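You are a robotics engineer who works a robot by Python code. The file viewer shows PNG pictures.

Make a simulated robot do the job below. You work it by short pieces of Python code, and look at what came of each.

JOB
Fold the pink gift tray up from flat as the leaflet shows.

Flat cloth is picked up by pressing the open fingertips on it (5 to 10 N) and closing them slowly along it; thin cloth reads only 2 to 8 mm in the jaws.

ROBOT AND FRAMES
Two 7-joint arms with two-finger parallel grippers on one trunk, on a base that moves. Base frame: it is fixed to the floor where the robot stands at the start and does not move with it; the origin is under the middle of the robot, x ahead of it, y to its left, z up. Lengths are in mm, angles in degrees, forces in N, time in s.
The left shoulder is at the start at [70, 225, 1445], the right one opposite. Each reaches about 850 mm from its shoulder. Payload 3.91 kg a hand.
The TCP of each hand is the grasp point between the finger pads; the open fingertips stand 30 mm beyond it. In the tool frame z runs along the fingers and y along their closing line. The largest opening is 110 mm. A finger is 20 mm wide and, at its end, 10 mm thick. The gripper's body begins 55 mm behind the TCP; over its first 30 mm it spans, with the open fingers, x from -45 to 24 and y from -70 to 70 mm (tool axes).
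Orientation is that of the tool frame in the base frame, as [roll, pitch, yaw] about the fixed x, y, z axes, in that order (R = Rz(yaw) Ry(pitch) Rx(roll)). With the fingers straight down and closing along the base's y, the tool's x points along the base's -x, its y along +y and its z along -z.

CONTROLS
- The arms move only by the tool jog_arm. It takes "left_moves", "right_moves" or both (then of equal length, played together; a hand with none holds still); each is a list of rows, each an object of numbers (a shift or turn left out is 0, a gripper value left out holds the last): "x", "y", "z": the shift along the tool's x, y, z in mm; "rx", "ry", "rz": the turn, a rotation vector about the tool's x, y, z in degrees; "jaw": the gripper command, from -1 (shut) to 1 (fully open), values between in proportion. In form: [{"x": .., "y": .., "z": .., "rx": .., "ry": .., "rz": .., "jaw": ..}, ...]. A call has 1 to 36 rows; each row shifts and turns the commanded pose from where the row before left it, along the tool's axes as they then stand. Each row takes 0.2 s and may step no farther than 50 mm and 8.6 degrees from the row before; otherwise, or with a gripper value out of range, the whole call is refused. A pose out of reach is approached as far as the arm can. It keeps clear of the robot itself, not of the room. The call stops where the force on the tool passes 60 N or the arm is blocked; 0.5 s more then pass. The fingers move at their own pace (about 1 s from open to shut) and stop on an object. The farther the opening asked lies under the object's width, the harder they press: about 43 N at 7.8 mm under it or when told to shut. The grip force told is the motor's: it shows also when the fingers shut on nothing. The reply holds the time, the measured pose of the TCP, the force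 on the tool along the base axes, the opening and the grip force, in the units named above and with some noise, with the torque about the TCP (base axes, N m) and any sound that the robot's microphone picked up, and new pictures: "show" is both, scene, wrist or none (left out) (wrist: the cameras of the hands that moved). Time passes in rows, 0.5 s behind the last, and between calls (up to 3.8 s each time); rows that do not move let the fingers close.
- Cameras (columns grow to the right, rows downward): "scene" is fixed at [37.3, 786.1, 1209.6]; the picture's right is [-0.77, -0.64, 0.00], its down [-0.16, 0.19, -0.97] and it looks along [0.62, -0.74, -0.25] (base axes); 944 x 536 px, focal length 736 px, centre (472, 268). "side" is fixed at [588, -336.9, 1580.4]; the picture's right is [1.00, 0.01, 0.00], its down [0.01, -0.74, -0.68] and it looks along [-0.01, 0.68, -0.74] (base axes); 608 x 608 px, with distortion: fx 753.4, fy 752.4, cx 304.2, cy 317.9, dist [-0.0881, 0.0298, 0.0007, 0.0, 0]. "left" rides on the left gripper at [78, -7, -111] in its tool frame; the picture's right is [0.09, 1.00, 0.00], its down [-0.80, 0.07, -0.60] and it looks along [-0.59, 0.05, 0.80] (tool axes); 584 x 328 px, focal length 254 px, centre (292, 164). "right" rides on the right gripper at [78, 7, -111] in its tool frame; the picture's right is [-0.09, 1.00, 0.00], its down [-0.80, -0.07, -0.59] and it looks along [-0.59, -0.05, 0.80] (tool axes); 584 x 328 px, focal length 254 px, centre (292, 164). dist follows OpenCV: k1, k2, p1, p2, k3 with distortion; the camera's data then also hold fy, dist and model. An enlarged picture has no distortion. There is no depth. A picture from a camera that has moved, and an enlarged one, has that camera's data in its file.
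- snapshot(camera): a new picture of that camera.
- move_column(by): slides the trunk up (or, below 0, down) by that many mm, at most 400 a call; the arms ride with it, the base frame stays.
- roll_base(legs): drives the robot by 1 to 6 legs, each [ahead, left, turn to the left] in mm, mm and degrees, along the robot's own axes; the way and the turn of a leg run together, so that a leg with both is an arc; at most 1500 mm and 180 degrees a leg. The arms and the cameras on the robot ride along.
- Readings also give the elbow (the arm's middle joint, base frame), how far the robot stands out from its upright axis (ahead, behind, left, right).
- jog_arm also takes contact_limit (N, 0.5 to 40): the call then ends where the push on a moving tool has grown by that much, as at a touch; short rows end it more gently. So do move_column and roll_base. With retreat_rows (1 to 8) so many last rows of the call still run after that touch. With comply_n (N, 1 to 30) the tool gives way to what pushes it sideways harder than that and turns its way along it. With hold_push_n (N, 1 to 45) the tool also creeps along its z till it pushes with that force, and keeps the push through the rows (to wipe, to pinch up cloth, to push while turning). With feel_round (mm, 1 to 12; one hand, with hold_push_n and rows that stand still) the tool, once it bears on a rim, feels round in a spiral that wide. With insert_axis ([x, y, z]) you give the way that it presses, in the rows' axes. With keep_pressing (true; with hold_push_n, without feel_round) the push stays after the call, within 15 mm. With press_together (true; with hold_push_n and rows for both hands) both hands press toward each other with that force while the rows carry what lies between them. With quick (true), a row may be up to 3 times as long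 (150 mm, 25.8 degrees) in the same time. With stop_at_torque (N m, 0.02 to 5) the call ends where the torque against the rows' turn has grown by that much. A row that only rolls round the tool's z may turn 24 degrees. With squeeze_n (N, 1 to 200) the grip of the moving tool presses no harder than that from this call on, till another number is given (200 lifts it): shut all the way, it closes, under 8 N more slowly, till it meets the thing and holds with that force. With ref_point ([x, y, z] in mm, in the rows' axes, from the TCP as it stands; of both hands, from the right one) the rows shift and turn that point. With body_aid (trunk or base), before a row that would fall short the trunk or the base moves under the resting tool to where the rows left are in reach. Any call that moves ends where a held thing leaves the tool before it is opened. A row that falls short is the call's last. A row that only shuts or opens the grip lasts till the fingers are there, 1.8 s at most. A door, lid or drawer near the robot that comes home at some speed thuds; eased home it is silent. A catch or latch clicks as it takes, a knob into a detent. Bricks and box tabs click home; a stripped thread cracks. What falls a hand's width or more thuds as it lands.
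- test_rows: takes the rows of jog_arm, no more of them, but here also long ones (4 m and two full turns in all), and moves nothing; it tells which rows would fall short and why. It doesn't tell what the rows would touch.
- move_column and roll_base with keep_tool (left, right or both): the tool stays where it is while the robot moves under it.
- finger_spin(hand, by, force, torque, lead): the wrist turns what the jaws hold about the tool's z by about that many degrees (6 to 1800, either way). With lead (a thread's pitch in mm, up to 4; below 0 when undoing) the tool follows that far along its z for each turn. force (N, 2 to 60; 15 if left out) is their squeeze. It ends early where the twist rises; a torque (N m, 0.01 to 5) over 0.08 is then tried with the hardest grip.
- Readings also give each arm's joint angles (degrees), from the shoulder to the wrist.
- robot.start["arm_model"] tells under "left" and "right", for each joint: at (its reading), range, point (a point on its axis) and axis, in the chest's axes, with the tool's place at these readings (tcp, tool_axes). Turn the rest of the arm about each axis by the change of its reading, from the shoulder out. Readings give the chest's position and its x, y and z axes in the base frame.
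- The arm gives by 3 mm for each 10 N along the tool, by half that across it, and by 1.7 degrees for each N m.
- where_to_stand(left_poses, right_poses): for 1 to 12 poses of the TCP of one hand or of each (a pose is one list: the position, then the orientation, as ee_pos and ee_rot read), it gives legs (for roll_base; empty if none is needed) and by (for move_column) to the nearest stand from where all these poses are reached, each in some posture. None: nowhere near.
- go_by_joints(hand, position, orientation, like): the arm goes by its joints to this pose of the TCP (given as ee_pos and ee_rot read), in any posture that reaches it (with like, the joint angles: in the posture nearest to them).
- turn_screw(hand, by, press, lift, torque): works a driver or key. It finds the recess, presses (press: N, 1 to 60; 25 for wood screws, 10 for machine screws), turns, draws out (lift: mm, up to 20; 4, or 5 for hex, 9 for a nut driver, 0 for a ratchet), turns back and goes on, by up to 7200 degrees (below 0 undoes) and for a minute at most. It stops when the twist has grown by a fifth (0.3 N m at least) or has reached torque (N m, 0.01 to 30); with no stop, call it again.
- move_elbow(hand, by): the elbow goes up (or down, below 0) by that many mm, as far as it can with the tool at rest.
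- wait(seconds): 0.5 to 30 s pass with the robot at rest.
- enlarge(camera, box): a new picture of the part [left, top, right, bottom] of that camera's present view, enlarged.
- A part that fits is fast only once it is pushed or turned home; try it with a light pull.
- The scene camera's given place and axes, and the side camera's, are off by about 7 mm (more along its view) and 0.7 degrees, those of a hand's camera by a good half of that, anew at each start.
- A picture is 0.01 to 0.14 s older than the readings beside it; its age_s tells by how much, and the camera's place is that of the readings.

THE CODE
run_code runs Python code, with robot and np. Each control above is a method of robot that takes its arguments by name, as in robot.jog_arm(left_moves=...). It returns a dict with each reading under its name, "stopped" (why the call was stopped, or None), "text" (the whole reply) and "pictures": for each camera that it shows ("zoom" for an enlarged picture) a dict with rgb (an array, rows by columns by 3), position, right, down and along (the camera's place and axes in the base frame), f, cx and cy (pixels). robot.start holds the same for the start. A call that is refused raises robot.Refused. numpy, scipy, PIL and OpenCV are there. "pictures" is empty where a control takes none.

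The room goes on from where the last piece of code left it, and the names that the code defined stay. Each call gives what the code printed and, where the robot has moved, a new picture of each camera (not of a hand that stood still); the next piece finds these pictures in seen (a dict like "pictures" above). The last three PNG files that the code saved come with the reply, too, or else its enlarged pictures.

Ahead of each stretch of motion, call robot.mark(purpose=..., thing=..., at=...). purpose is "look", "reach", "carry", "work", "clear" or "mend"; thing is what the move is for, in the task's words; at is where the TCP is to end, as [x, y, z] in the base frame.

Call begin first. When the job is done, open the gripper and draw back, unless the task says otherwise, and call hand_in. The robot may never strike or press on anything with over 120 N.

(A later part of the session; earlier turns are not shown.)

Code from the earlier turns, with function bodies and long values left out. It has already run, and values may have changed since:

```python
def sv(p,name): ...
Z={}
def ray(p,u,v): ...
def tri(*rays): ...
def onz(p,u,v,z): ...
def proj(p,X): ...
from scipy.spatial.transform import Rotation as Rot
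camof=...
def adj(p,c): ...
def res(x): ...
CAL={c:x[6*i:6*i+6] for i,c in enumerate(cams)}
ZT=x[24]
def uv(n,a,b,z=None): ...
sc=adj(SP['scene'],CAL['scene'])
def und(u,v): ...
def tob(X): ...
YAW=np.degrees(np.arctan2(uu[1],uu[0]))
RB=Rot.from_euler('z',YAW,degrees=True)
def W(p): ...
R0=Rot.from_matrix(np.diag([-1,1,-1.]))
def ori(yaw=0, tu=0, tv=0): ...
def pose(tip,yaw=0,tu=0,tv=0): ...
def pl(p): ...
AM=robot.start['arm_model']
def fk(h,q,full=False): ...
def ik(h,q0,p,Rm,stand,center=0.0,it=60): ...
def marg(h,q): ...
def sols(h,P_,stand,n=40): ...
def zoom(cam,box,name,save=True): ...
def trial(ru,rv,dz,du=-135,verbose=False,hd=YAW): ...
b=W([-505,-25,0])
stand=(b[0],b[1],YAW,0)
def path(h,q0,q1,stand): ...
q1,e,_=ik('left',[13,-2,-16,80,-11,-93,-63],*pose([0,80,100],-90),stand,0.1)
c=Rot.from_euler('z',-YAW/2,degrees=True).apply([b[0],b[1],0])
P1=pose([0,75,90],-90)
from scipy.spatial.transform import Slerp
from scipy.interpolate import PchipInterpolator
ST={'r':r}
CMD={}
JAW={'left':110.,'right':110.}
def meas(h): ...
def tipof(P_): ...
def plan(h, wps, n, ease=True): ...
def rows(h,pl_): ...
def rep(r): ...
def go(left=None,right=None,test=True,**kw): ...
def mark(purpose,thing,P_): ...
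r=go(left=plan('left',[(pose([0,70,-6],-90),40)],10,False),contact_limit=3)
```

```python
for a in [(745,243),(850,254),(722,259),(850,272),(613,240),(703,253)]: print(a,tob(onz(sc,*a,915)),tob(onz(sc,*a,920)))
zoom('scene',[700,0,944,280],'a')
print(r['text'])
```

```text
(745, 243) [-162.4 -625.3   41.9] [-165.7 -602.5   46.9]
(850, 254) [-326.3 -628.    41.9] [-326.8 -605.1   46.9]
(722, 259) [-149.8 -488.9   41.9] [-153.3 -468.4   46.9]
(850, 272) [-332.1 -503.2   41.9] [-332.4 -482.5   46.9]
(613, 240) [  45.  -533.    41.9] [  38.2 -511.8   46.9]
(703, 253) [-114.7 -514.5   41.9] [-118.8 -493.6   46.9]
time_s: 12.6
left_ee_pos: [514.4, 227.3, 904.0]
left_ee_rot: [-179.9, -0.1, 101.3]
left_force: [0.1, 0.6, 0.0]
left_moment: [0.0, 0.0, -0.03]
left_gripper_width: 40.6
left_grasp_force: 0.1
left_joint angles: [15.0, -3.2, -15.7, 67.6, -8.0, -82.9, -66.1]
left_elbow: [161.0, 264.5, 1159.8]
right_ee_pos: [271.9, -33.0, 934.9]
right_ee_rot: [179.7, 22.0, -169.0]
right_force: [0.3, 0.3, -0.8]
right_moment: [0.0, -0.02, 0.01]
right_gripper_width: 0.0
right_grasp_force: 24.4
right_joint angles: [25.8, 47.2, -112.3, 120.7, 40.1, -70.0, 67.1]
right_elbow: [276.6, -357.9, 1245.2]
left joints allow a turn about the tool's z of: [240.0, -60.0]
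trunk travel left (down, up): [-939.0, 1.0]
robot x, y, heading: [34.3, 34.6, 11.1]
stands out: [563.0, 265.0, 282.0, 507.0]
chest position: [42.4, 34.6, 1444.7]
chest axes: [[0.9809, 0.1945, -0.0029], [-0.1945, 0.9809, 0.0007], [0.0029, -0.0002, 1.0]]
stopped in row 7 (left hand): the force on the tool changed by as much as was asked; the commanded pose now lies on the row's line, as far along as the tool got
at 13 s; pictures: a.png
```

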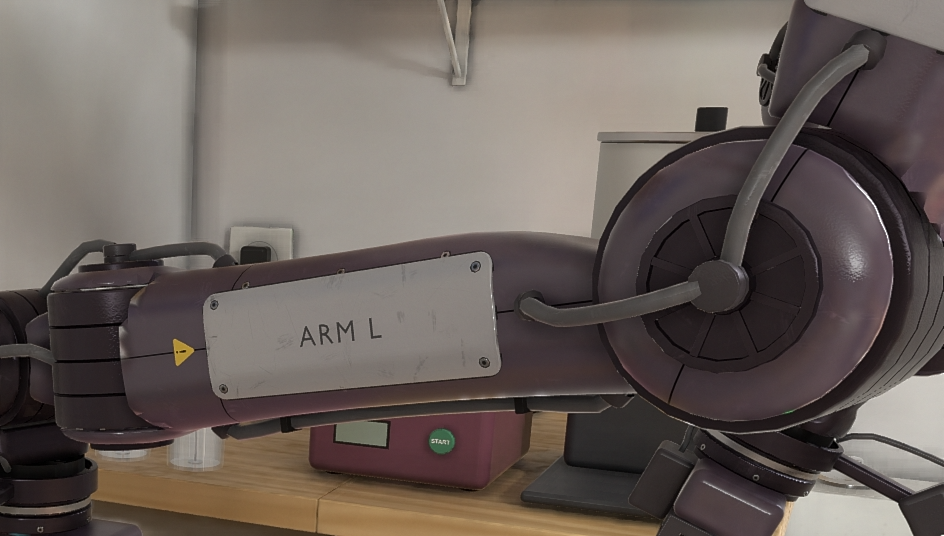

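```python
CMD['left']=pose([0,70,0.9],-90)
mark('carry','flat pink gift tray',pose([-133,12,0],-90))
r=go(left=plan('left',[(pose([0,70,-0.5],-90),40)],2)+[(p-np.array([0,0,1.4]),Rm,j) for p,Rm,j in plan('left',[(pose([-133,12,0.9],-90),40)],13)],hold_push_n=6,keep_pressing=True)
```

```text
t 16.0 stopped: None
left tip [-132.1   11.9    0.5] cmd [-133.    12.    -0.5] rot err [-0.1 -0.1  0.1] F [2.4 2.2 7.9] M [0.02, -0.06, 0.0] w 40.0 0.0 q [ -4.   2. -31.  90.  -4. -85. -55.] elb [-438.  199.  272.]
right tip [-278.1 -138.    34.2] cmd [-278. -140.   35.] rot err [ 0.3 -0.  -0.2] F [ 0.1 -0.1 -0.6] M [0.02, 0.03, 0.0] w 0.0 24.1 q [  26.   47. -112.  121.   40.  -70.   67.] elb [-350. -460.  373.]
  > left joints allow a turn about the tool's z of: [260.0, -120.0]
at 16 s; pictures: scene, left, side
```

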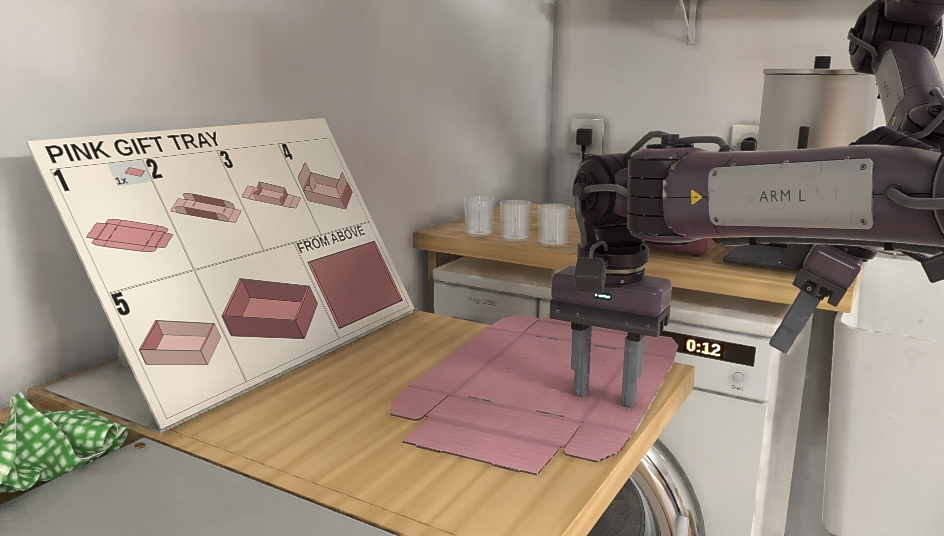

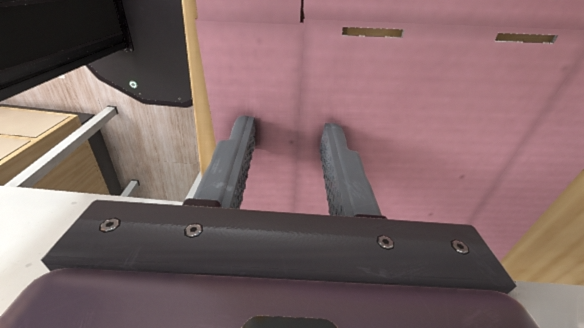

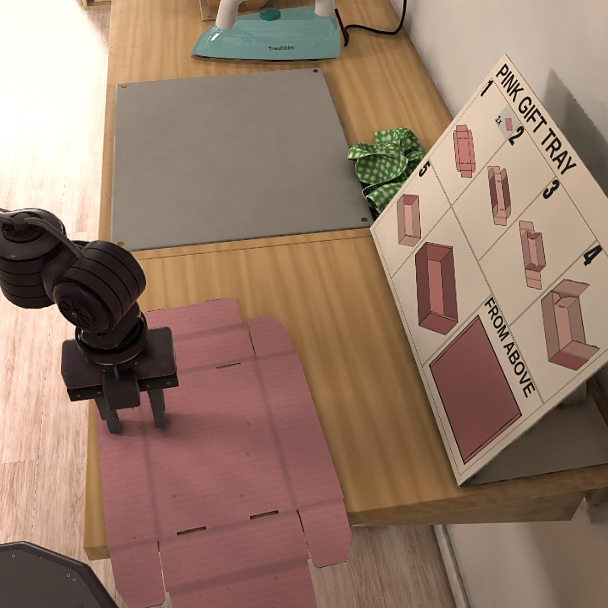

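```python
zoom('side',[90,280,370,608],'a');zoom('left',[150,0,584,240],'b');zoom('scene',[380,300,700,490],'c2')
```

```text
at 16 s; pictures: a.png, b.png, c2.png
```

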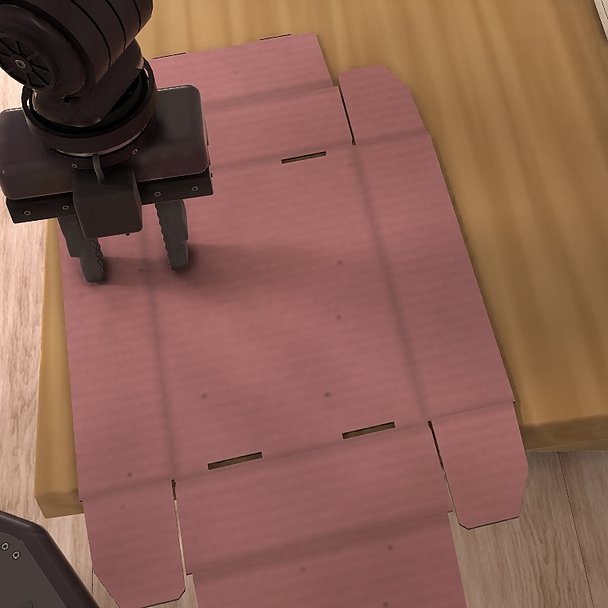

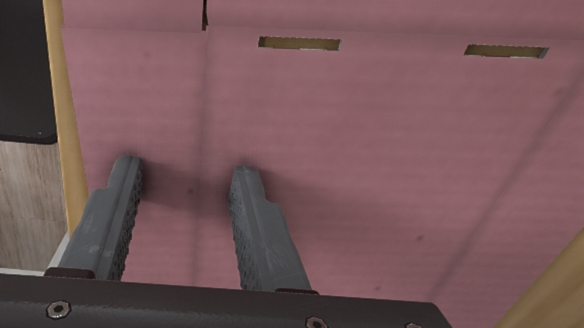

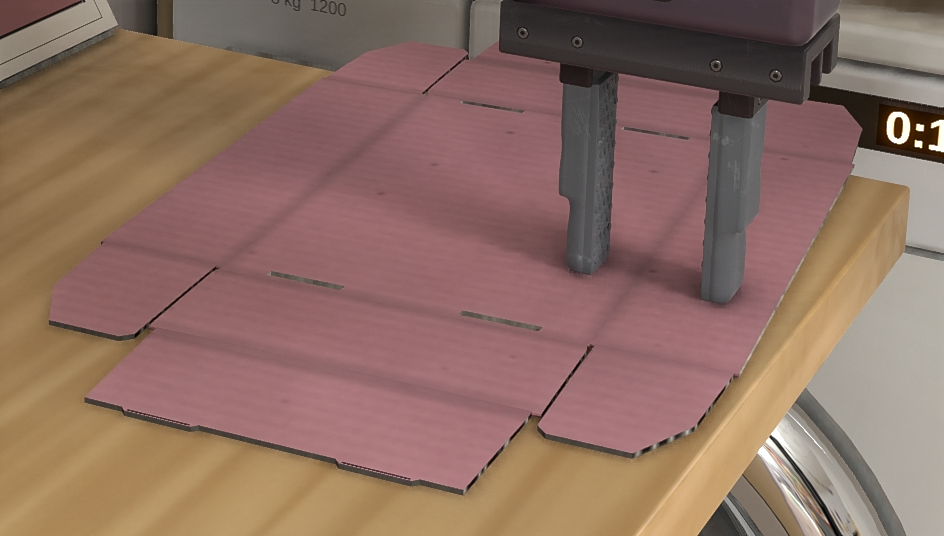

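```python
def fitbox(items):
    A=np.array([b for _,_,_,b in items],float);Bm=np.array([uv(n,a,c,ZT+0.3)[0] for n,a,c,_ in items])
    A0=A-A.mean(0);B0=Bm-Bm.mean(0)
    th=np.arctan2((A0[:,0]*B0[:,1]-A0[:,1]*B0[:,0]).sum(),(A0*B0).sum());Rm=np.array([[np.cos(th),-np.sin(th)],[np.sin(th),np.cos(th)]])
    t=Bm.mean(0)-Rm@A.mean(0);print('box',t,round(np.degrees(th),2),'res',np.linalg.norm(A@Rm.T+t-Bm,axis=1));return np.r_[t,np.degrees(th)]
BX=fitbox([('a',354,144,(72.4,103.7)),('a',430,421,(72.4,-103.7)),('a',173,480,(-72.4,-103.7)),('a',316,33,(65.7,213.2))])
fitbox([('c2',216,267,(72.4,103.7)),('c2',425,93,(72.4,-103.7)),('c2',591,346,(-72.4,103.7)),('c2',85,399,(65.7,213.2)),('c2',464,488,(-65.7,213.2))])
fitbox([('b',205,30,(-72.4,103.7)),('b',300,44,(-37.7,101.3)),('b',507,52,(37.7,101.3))])
```

```text
box [-50.6 -27.5] 3.51 res [1.5 0.3 0.5 1.3]
box [-50.9 -26. ] 3.58 res [1.3 1.6 1.6 0.6 1.7]
box [-52.2 -26.7] 3.37 res [0.9 0.6 1.3]
at 16 s; pictures: none, as the robot has not moved
```

```python
CMD['left']=pose([-133,12,-1.5],-90)
mark('mend','flat pink gift tray',pose([88,31,0],0))
r=go(left=plan('left',[(pose([-128,12,16],-90),40,1.5),(pose([-20,22,28],-40),90),(pose([84,31,14],0),90),(pose([88,31,5],0),90,2)],18))
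```

```text
Traceback (most recent call last):
  File "code21", line 4, in <module>
    r=go(left=plan('left',[(pose([-128,12,16],-90),40,1.5),(pose([-20,22,28],-40),90),(pose([84,31,14],0),90),(pose([88,31,5],0),90,2)],18))
  File "code16", line 41, in go
    r=robot.jog_arm(**a,**kw)
Refused: row 8 steps farther than a row can; nothing moved
at 16 s; pictures: scene, side
```

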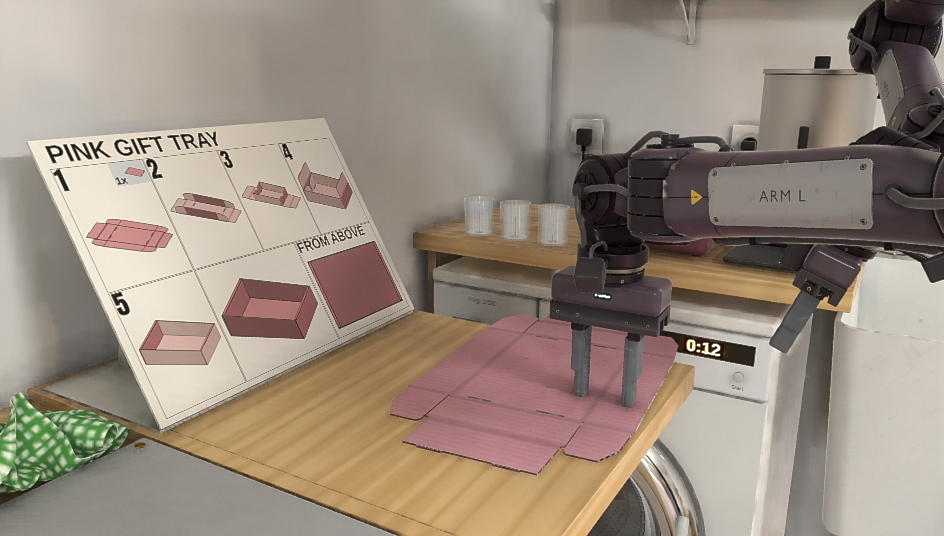

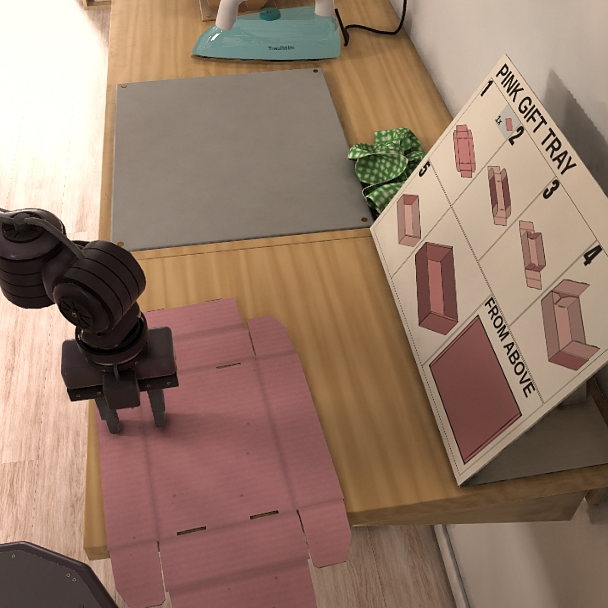

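```python
r=go(left=plan('left',[(pose([-128,12,16],-90),40,1.5),(pose([-20,22,28],-45),90),(pose([84,31,14],0),90),(pose([88,31,5],0),90,2)],21))
```

```text
t 22.2 stopped: None
left tip [88.3 31.1  5.4] cmd [88. 31.  5.] rot err [ 0.2 -0.2 -0.2] F [ 0.  -0.5 -0.3] M [-0.01, 0.01, 0.01] w 90.4 0.0 q [ 39. -11. -15.  32.  -3. -72.  21.] elb [-236.  139.  354.]
right tip [-277.6 -138.4   34. ] cmd [-278. -140.   35.] rot err [ 0.4 -0.  -0.2] F [ 0.5  0.2 -0.2] M [0.04, 0.0, 0.01] w 0.0 24.7 q [  26.   47. -113.  121.   40.  -70.   67.] elb [-350. -459.  374.]
  > left joints allow a turn about the tool's z of: [230.0, -30.0]
at 22 s; pictures: scene, left, side
```

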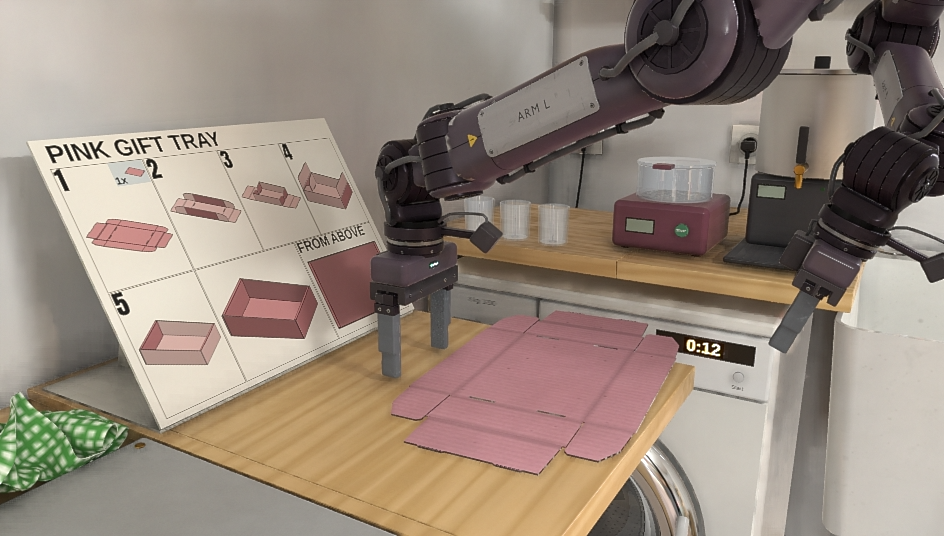

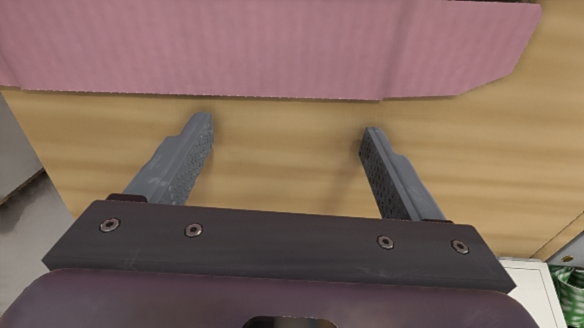

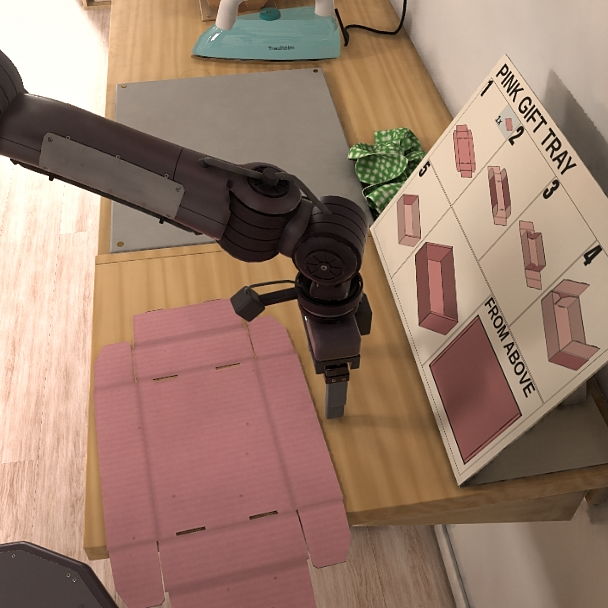

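```python
mark('carry','flat pink gift tray',pose([0,-8,-1],0))
r=go(left=plan('left',[(pose([87,31,-3.0],0),90,2.5),(pose([82,29,-3.0],0),90,1.5),(pose([0,-8,-3.0],0),90)],16))
```

```text
t 25.7 stopped: None
left tip [-0.4 -6.5 -1.7] cmd [-0. -8. -3.] rot err [ 0.   0.1 -0.2] F [3.  1.1 2.5] M [0.24, -0.04, -0.14] w 90.4 0.3 q [ 20.  -8. -24.  59.  -7. -80.  32.] elb [-316.  149.  299.]
right tip [-277.6 -138.2   34.1] cmd [-278. -140.   35.] rot err [ 0.4 -0.  -0.2] F [ 0.8 -0.6  0.3] M [0.04, 0.02, 0.01] w 0.0 24.1 q [  26.   47. -112.  121.   40.  -70.   67.] elb [-350. -459.  374.]
  > left joints allow a turn about the tool's z of: [340.0, 0.0]
at 26 s; pictures: scene, left, side
```

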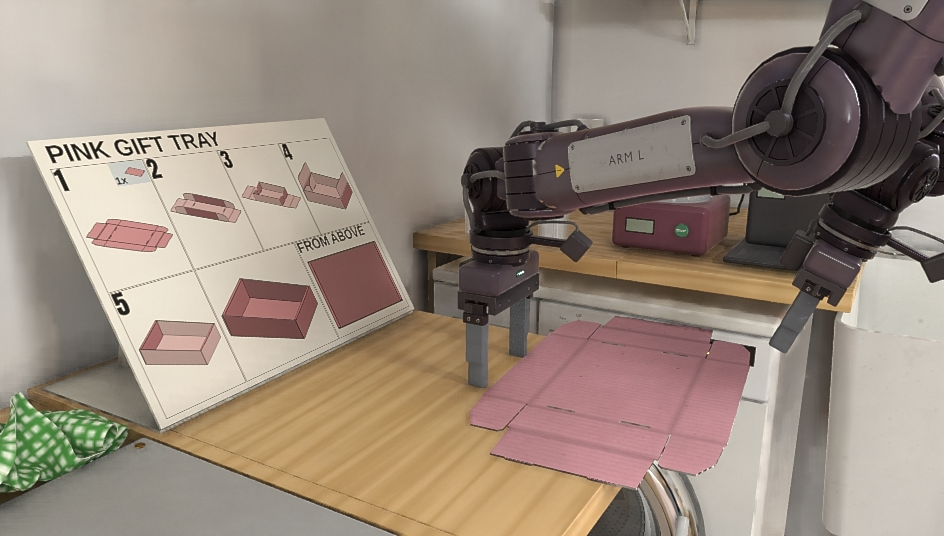

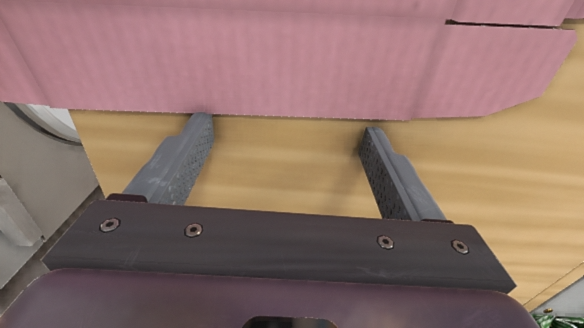

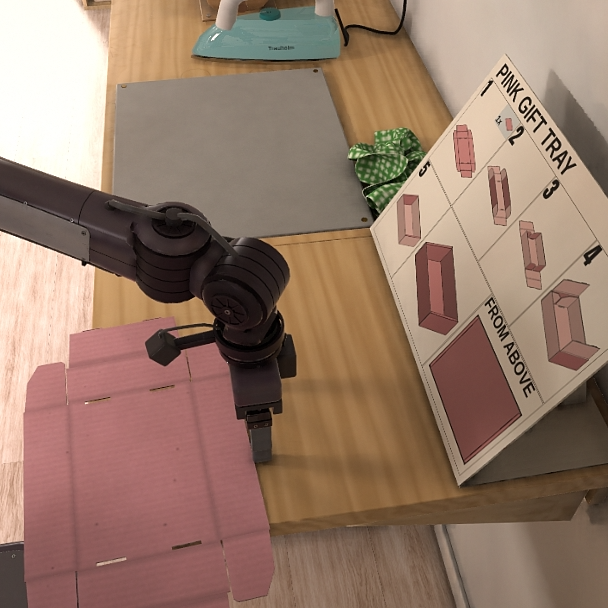

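```python
zoom('side',[10,310,300,608],'a');zoom('scene',[460,305,770,495],'c2')
```

```text
at 26 s; pictures: a.png, c2.png
```

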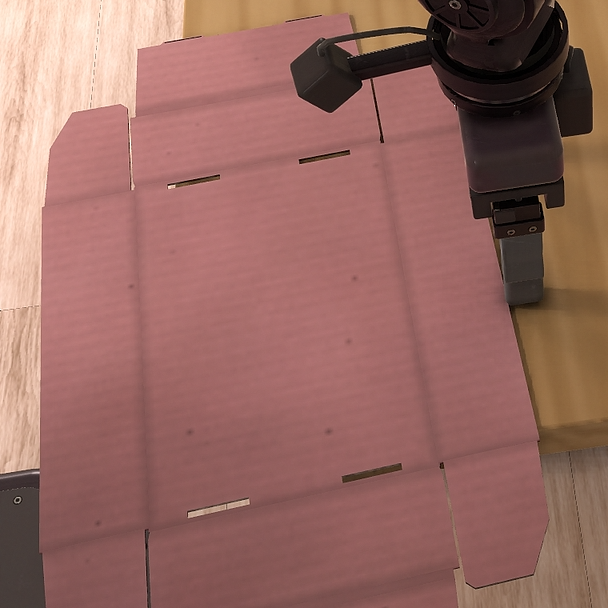

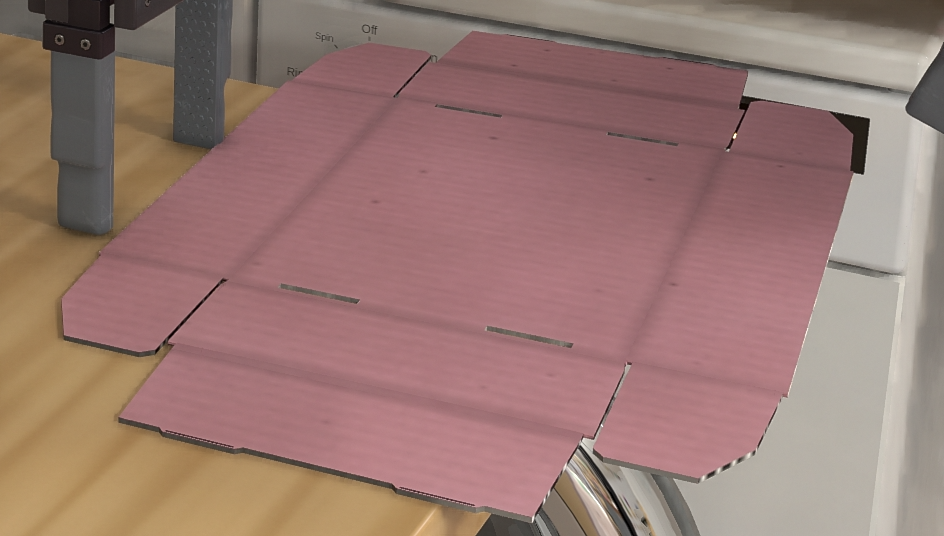

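```python
BX=fitbox([('a',382,142,(72.4,103.7)),('a',441,463,(72.4,-103.7)),('a',146,530,(-72.4,-103.7)),('a',132,190,(-72.4,103.7)),('a',137,48,(-65.7,213.2))])
fitbox([('c2',224,279,(72.4,103.7)),('c2',395,96,(72.4,-103.7)),('c2',628,363,(-72.4,103.7)),('c2',728,149,(-72.4,-103.7)),('c2',118,417,(65.7,213.2)),('c2',533,516,(-65.7,213.2))])
print(uv('a',539,440)[0],uv('a',545,428,ZT-1.5)[0],uv('a',600,420,ZT-1.5)[0],uv('a',182,35,ZT-1.5)[0])
```

```text
box [-132.3  -46.6] 3.29 res [0.7 0.4 0.7 0.1 0.6]
box [-132.   -46.3] 3.38 res [1.6 1.3 2.  2.1 0.5 0.7]
[  -3.7 -142.8] [   0.4 -136.1] [  28.9 -136.8] [-182.9  170.8]
at 26 s; pictures: none, as the robot has not moved
```

```python
def bp(tip,yaw=0,tu=0,tv=0):
    Rz=Rot.from_euler('z',BX[2],degrees=True);Rr=Rz*ori(yaw,tu,tv)
    return W(Rz.apply(np.array(tip,float))+[BX[0],BX[1],0])-Rr.apply([0,0,30]),Rr
def sidept(sg,v,s,z,th):
    a=np.radians(th);return bp([sg*(72+s+10*np.cos(a)),v,z-10*np.sin(a)],0,sg*th)
mark('reach','base and near long wall of the tray',bp([0,72,0],-5))
r=go(left=plan('left',[(pose([2,-7,12],0),24,1.5),(pose([-60,8,24],-1),24),(bp([2,72,12],-5),24),(bp([0,72,1.5],-5),24,2.5)],14),
     right=plan('right',[(sidept(-1,-80,62,14,22),0),(sidept(-1,-80,48,-17,22),0)],14))
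mark('work','base of the tray (hold it down)',bp([0,72,0],-5))
r=go(left=plan('left',[(bp([0,72,-2],-5),24)],3),hold_push_n=16,keep_pressing=True)
```

```text
t 29.5 stopped: None
left tip [-135.4   25.6    1.4] cmd [-136.4   25.3    1.5] rot err [-0.   0.   0.3] F [-0.2  0.5 -0.4] M [0.02, -0.0, 0.0] w 23.8 0.1 q [ -5.   4. -29.  92.  -7. -85.  35.] elb [-445.  206.  270.]
right tip [-257.6 -132.   -20.2] cmd [-256.7 -133.9  -20.7] rot err [ 0.4  0.1 -0. ] F [ 0.4  0.1 -0.8] M [0.01, 0.01, -0.02] w 0.0 24.7 q [ 18.  45. -99. 109.  23. -62.  73.] elb [-371. -446.  356.]
  > left joints allow a turn about the tool's z of: [350.0, -150.0]
  > right joints allow a turn about the tool's z of: [190.0, -340.0]
t 30.5 stopped: None
left tip [-137.1   25.     0.1] cmd [-136.4   25.3   -2. ] rot err [ 0.1 -0.   0.3] F [-5.   4.  20.2] M [0.13, 0.12, -0.02] w 23.9 0.4 q [ -5.   3. -29.  91.  -7. -85.  35.] elb [-446.  203.  274.]
right tip [-256.6 -131.4  -20.3] cmd [-256.7 -133.9  -20.7] rot err [ 0.4 -0.1 -0.1] F [-0.5 -0.   0.8] M [-0.01, -0.04, -0.01] w 0.0 24.7 q [ 18.  45. -99. 109.  23. -62.  73.] elb [-368. -448.  353.]
  > left joints allow a turn about the tool's z of: [350.0, -130.0]
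at 30 s; pictures: scene, right, left, side
```

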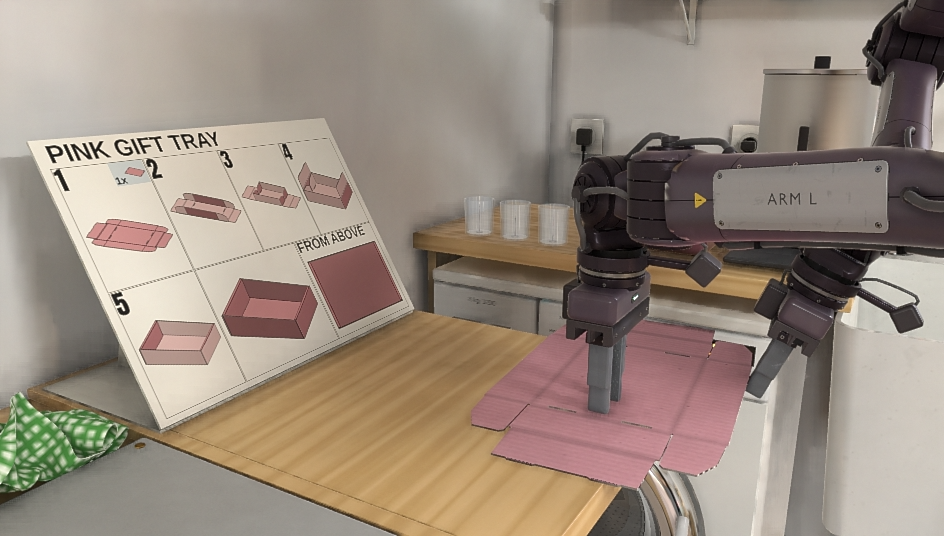

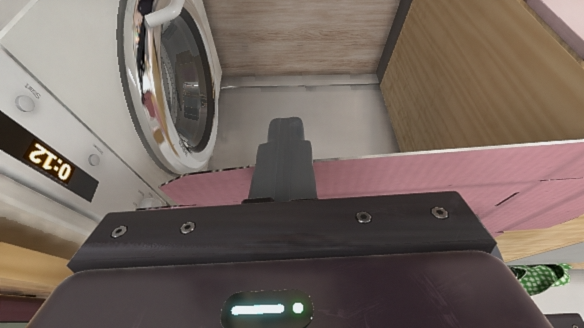

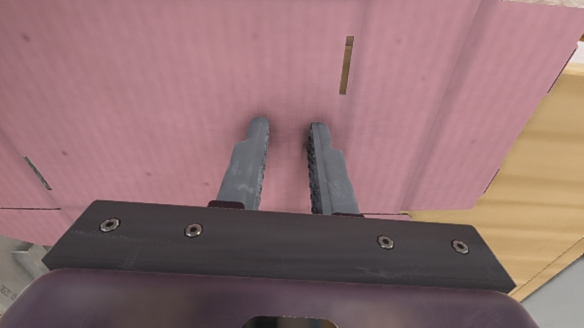

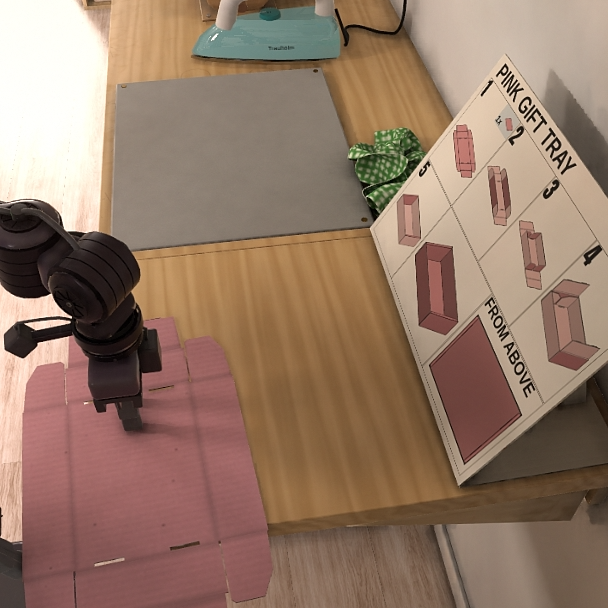

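```python
CMD['right']=meas('right');BX[0]-=1.2
mark('work','near long wall of the tray',sidept(-1,-80,-14,37.5,12))
r=go(right=plan('right',[(sidept(-1,-80,s,z,22),0) for s,z in[(47,-8),(45,0),(43,8),(40,16),(35,24)]],8))
```

```text
t 32.9 stopped: None
left tip [-135.3   25.4    1.2] cmd [-136.4   25.3   -2. ] rot err [-0.2 -0.4  0.4] F [-0.1  0.4 17.2] M [0.07, 0.06, 0.11] w 23.9 0.7 q [ -5.   3. -29.  91.  -7. -85.  35.] elb [-441.  208.  268.]
right tip [-245.  -134.4   20. ] cmd [-245.  -133.1   20.3] rot err [-0.2  0.1 -0.1] F [-0.4  0.6  0. ] M [-0.0, -0.01, 0.01] w 0.0 24.5 q [ 19.  48. -96. 117.  19. -67.  74.] elb [-367. -464.  368.]
  > right joints allow a turn about the tool's z of: [190.0, -350.0]
at 33 s; pictures: scene, right, side
```

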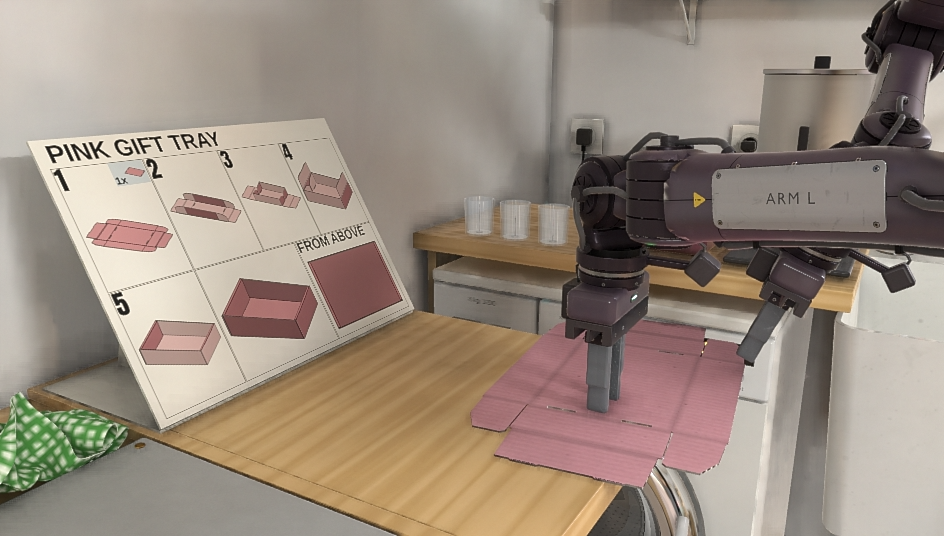

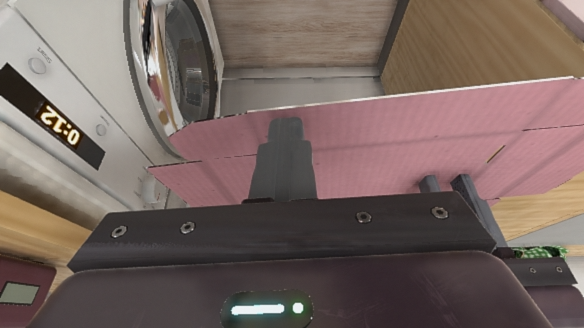

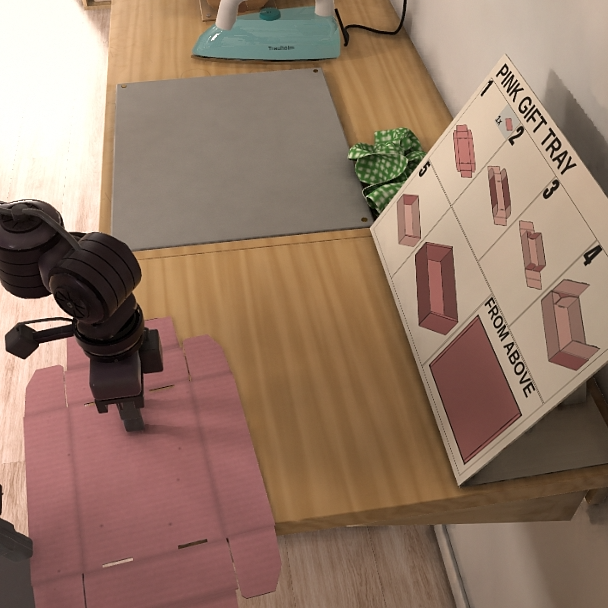

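```python
zoom('side',[10,310,300,608],'a');zoom('scene',[460,305,770,495],'c2')
```

```text
at 33 s; pictures: a.png, c2.png
```

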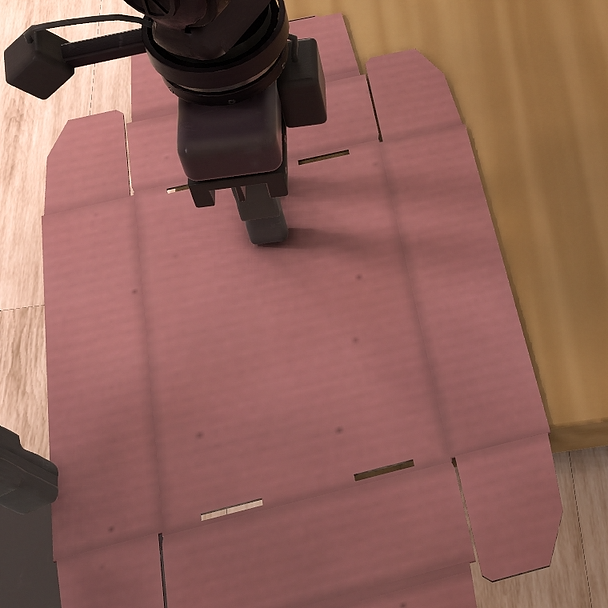

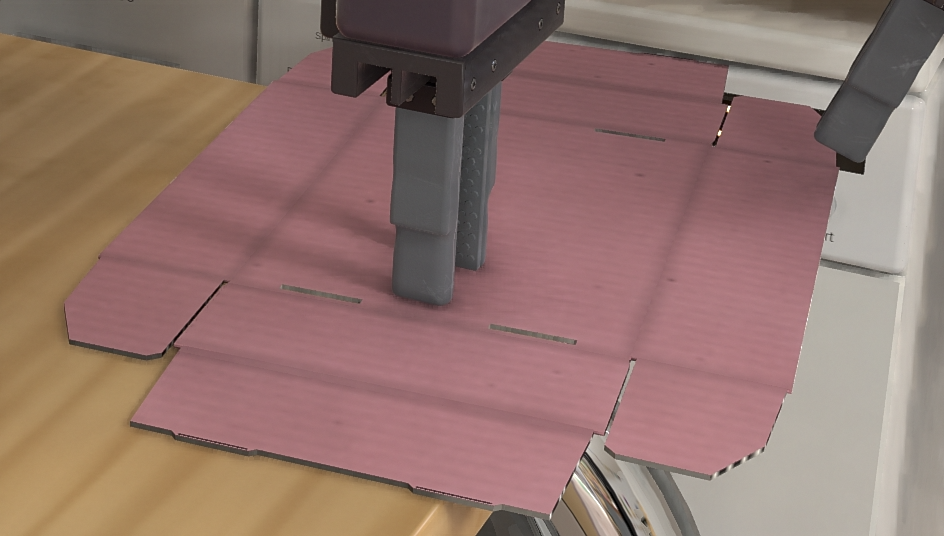

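```python
BX=fitbox([('a',380,141,(72.4,103.7)),('a',453,458,(72.4,-103.7)),('a',160,534,(-72.4,-103.7)),('a',132,195,(-72.4,103.7)),('a',341,14,(65.7,213.2))])
fitbox([('c2',225,282,(72.4,103.7)),('c2',633,359,(-72.4,103.7)),('c2',715,145,(-72.4,-103.7)),('c2',131,422,(65.7,213.2)),('c2',550,513,(-65.7,213.2))])
print(uv('a',550,431)[0],uv('a',556,426,ZT-1.5)[0])
def BW(p):
    return W(Rot.from_euler('z',BX[2],degrees=True).apply(np.array(p,float))+[BX[0],BX[1],0])
def WB(X):
    return Rot.from_euler('z',-BX[2],degrees=True).apply(tob(X)-[BX[0],BX[1],0])
def cam(n): return adj(Z[n],CAL[camof[n]])
def tr(*it):
    X,e=tri(*[ray(cam(n),a,b) for n,a,b in it]);return WB(X),round(max(e),1)
print(tr(('a',42,216),('c2',793,393)),tr(('a',54,561),('c2',838,166)),tr(('a',132,195),('c2',633,359)),tr(('a',160,534),('c2',715,145)),tr(('a',467,122),('c2',99,256)))
```

```text
box [-129.3  -48. ] 5.17 res [1.1 0.  0.4 0.5 0.8]
box [-129.6  -46.7] 5.29 res [1.9 1.4 1.6 0.5 1.5]
[   2.6 -139. ] [   6.1 -136. ]
(array([-123.3,  104.5,   -1.9]), 0.7) (array([-122.6, -103.5,   -0.7]), 0.1) (array([-72.4, 104.6,  -0.5]), 0.2) (array([ -72.8, -104.1,    0.2]), 0.3) (array([123.9, 104.8,   0. ]), 0.9)
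at 33 s; pictures: none, as the robot has not moved
```

```python
def padpt(sg,v,phi,th,m,w,out=0,yaw=90):
    # the outer pad touches the wall's edge m mm above the fingertip
    a=np.radians(th);f=np.radians(phi)
    E=np.array([51*np.cos(f)+0.8*np.sin(f)+out,51*np.sin(f)-0.8*np.cos(f)-0.5])
    c=E-m*np.array([np.sin(a),np.cos(a)])+w/2*np.array([-np.cos(a),np.sin(a)])
    return bp([sg*(72+c[0]),v,c[1]],yaw,sg*th)
p,Rm=meas('left');CMD['left']=(p-np.array([0,0,5.0]),Rm)
mark('mend','near long wall of the tray',padpt(-1,-70,0,35,24,46,2.5))
r=go(left=plan('left',[(bp([0,70,7],-7),100),(bp([0,38,8],-7),100),(bp([0,37,2],-7),100,2)],20),
     right=plan('right',[(padpt(-1,-70,0,33,-16,46,6,85),46),(padpt(-1,-70,0,35,0,46,4),46,2),(padpt(-1,-70,0,35,24,46,2.5),46,2)],20))
CMD['left']=meas('left')
mark('work','base of the tray (hold it down)',bp([0,37,0],-7))
r=go(left=plan('left',[(bp([0,37,-6],-7),100)],4),hold_push_n=28,keep_pressing=True)
```

```text
t 37.4 stopped: None
left tip [-134.4  -11.6    2.1] cmd [-132.6  -11.2    2. ] rot err [ 0.1  0.2 -0.4] F [0.2 0.7 3. ] M [-0.0, -0.02, -0.02] w 99.3 0.2 q [ -1.   1. -34.  87.  -5. -85.  37.] elb [-426.  196.  272.]
right tip [-215.2 -127.6   -8.7] cmd [-215.5 -126.1   -7.8] rot err [-0.   0.2 -0.3] F [-0.2  0.  -0.2] M [0.03, -0.04, -0.03] w 45.9 0.0 q [  45.   33. -135.  105.   44.  -65.   -8.] elb [-264. -401.  377.]
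  > left joints allow a turn about the tool's z of: [350.0, -120.0]
  > right joints allow a turn about the tool's z of: [280.0, -190.0]
t 38.3 stopped: None
left tip [-134.3  -11.6    1.7] cmd [-132.6  -11.2   -6. ] rot err [ 0.1  0.1 -0.3] F [-8.7  5.7 34.7] M [0.15, 0.3, -0.54] w 99.3 0.1 q [ -1.   1. -34.  86.  -5. -85.  37.] elb [-423.  193.  271.]
right tip [-216.6 -126.4   -9.2] cmd [-215.5 -126.1   -7.8] rot err [-0.   0.  -0.3] F [-0.3 -0.4 -0.3] M [-0.02, -0.02, 0.0] w 45.9 0.1 q [  44.   33. -135.  105.   43.  -65.   -7.] elb [-264. -402.  377.]
  > left joints allow a turn about the tool's z of: [350.0, -100.0]
at 38 s; pictures: scene, right, left, side
```

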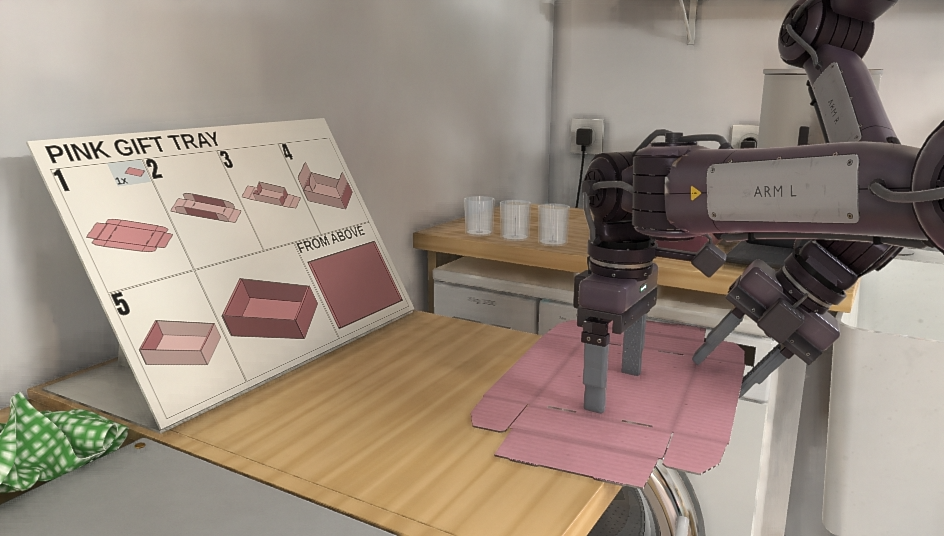

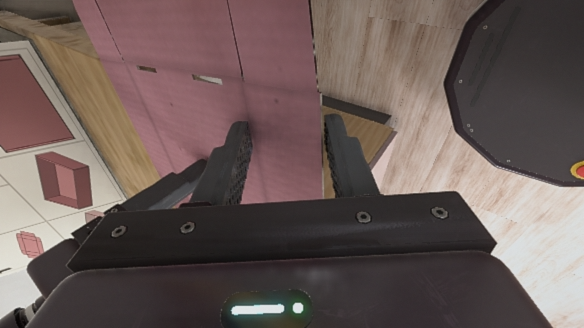

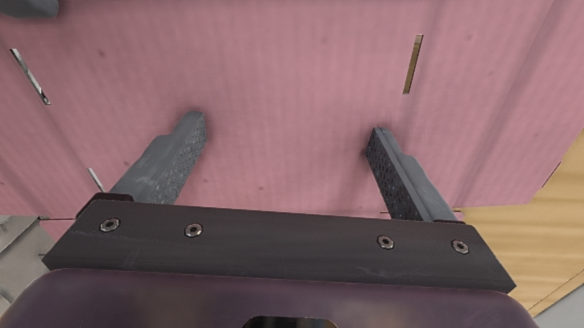

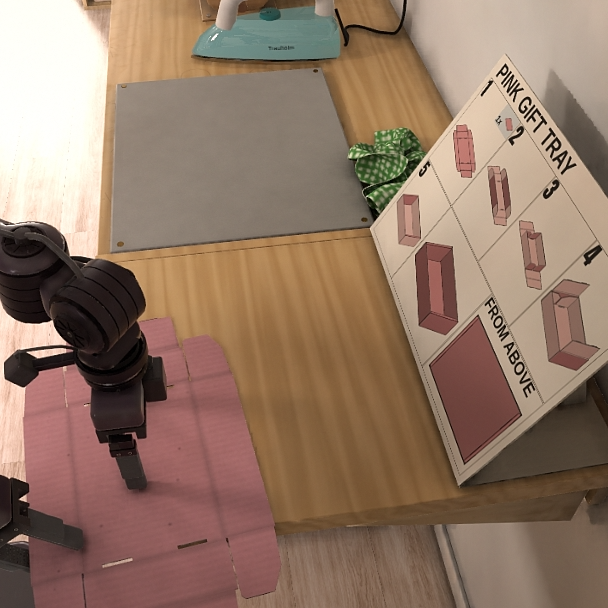

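```python
mark('work','near long wall of the tray',padpt(-1,-75,112,-24,20,46))
r=go(right=plan('right',[(padpt(-1,-70,f,35,24,46,o),46) for f,o in[(5,1.5),(12,0.7),(20,0),(28,0),(35,0)]],8))
zoom('scene',[560,280,860,500],'c2')
```

```text
t 40.1 stopped: None
left tip [-132.7  -12.6    0.4] cmd [-132.6  -11.2   -6. ] rot err [-0.1 -0.1  0.2] F [-4.4  2.8 26.9] M [0.09, 0.2, 0.04] w 99.3 0.0 q [ -1.   1. -34.  86.  -5. -85.  37.] elb [-424.  196.  273.]
right tip [-207.2 -127.2   19.6] cmd [-204.2 -125.1   21.6] rot err [-0.2  0.3 -0.2] F [-4.5 -2.  -0.6] M [-0.06, 0.09, 0.03] w 46.6 2.5 q [  40.   39. -126.  110.   47.  -65.  -20.] elb [-289. -426.  377.]
  > right joints allow a turn about the tool's z of: [280.0, -210.0]
at 40 s; pictures: scene, right, side, c2.png
```

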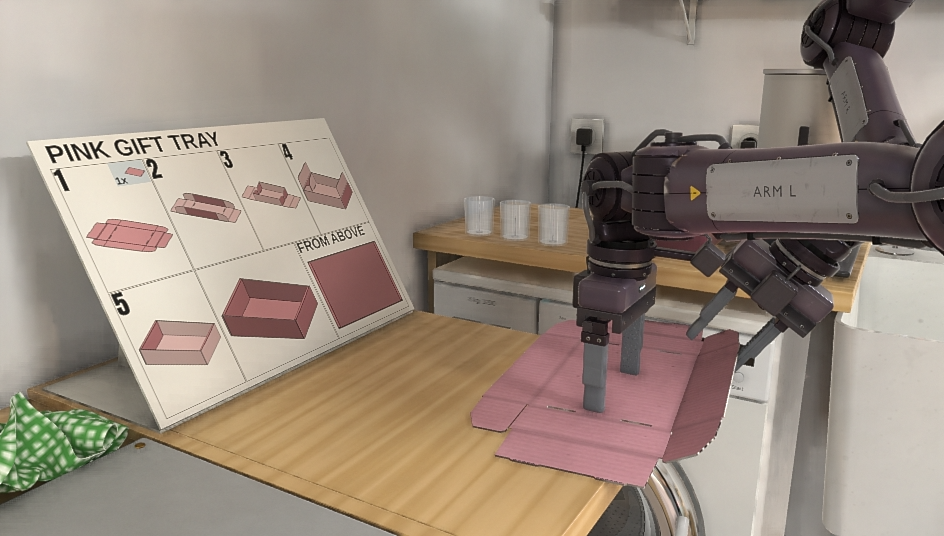

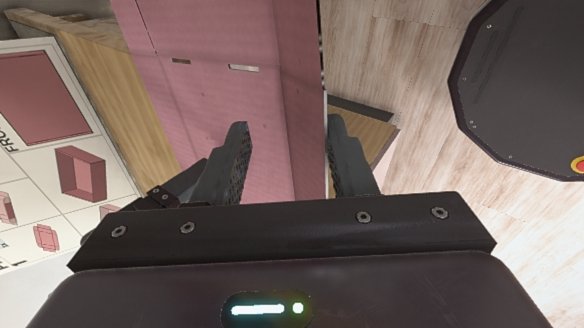

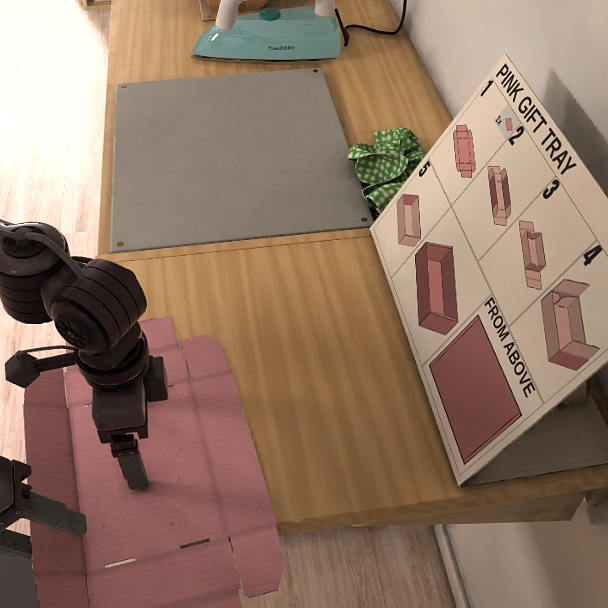

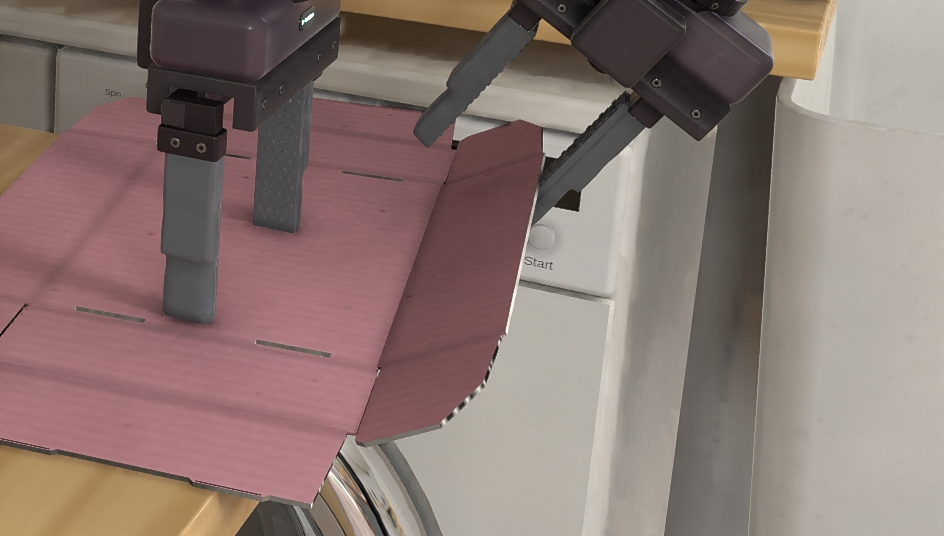

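```python
def padpt(sg,v,phi,th,m,w,out=0,yaw=90,lean=0):
    a=np.radians(th);f=np.radians(phi)
    E=np.array([51*np.cos(f)+0.8*np.sin(f)+out,51*np.sin(f)-0.8*np.cos(f)-0.5])
    c=E-m*np.array([np.sin(a),np.cos(a)])+w/2*np.array([-np.cos(a),np.sin(a)])
    Rr=Rot.from_euler('z',BX[2],degrees=True)*RB*Rot.from_euler('y',sg*th,degrees=True)*Rot.from_euler('x',lean,degrees=True)*Rot.from_euler('z',yaw,degrees=True)*R0
    return BW([sg*(72+c[0]),v,c[1]])-Rr.apply([0,0,30]),Rr
r=go(right=plan('right',[(padpt(-1,v,f,th,m,46,0,90,l),46) for v,f,th,m,l in[(-73,50,28,22,3),(-77,65,16,20,6),(-80,80,4,19,9),(-82,97,-11,18,10),(-82,113,-25,18,10)]],14))
zoom('scene',[560,280,860,500],'c2');zoom('side',[0,330,200,608],'a')
```

```text
t 43.3 stopped: None
left tip [-131.8  -13.4   -0.5] cmd [-132.6  -11.2   -6. ] rot err [ 0.1 -0.1  0.4] F [-4.6  3.6 27.9] M [0.11, 0.17, 0.18] w 99.4 0.1 q [ -1.   1. -34.  86.  -4. -85.  38.] elb [-423.  193.  271.]
right tip [-162.2 -132.2   20.4] cmd [-161.3 -133.2   20.7] rot err [-0.1  0.1 -0. ] F [-1.6 -1.   0.7] M [0.0, 0.02, 0.03] w 46.1 0.3 q [ 49.  25. -81.  69. -82.  -8.  37.] elb [-220. -359.  389.]
  > right joints allow a turn about the tool's z of: [130.0, -240.0]
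at 43 s; pictures: scene, right, side, c2.png, a.png
```

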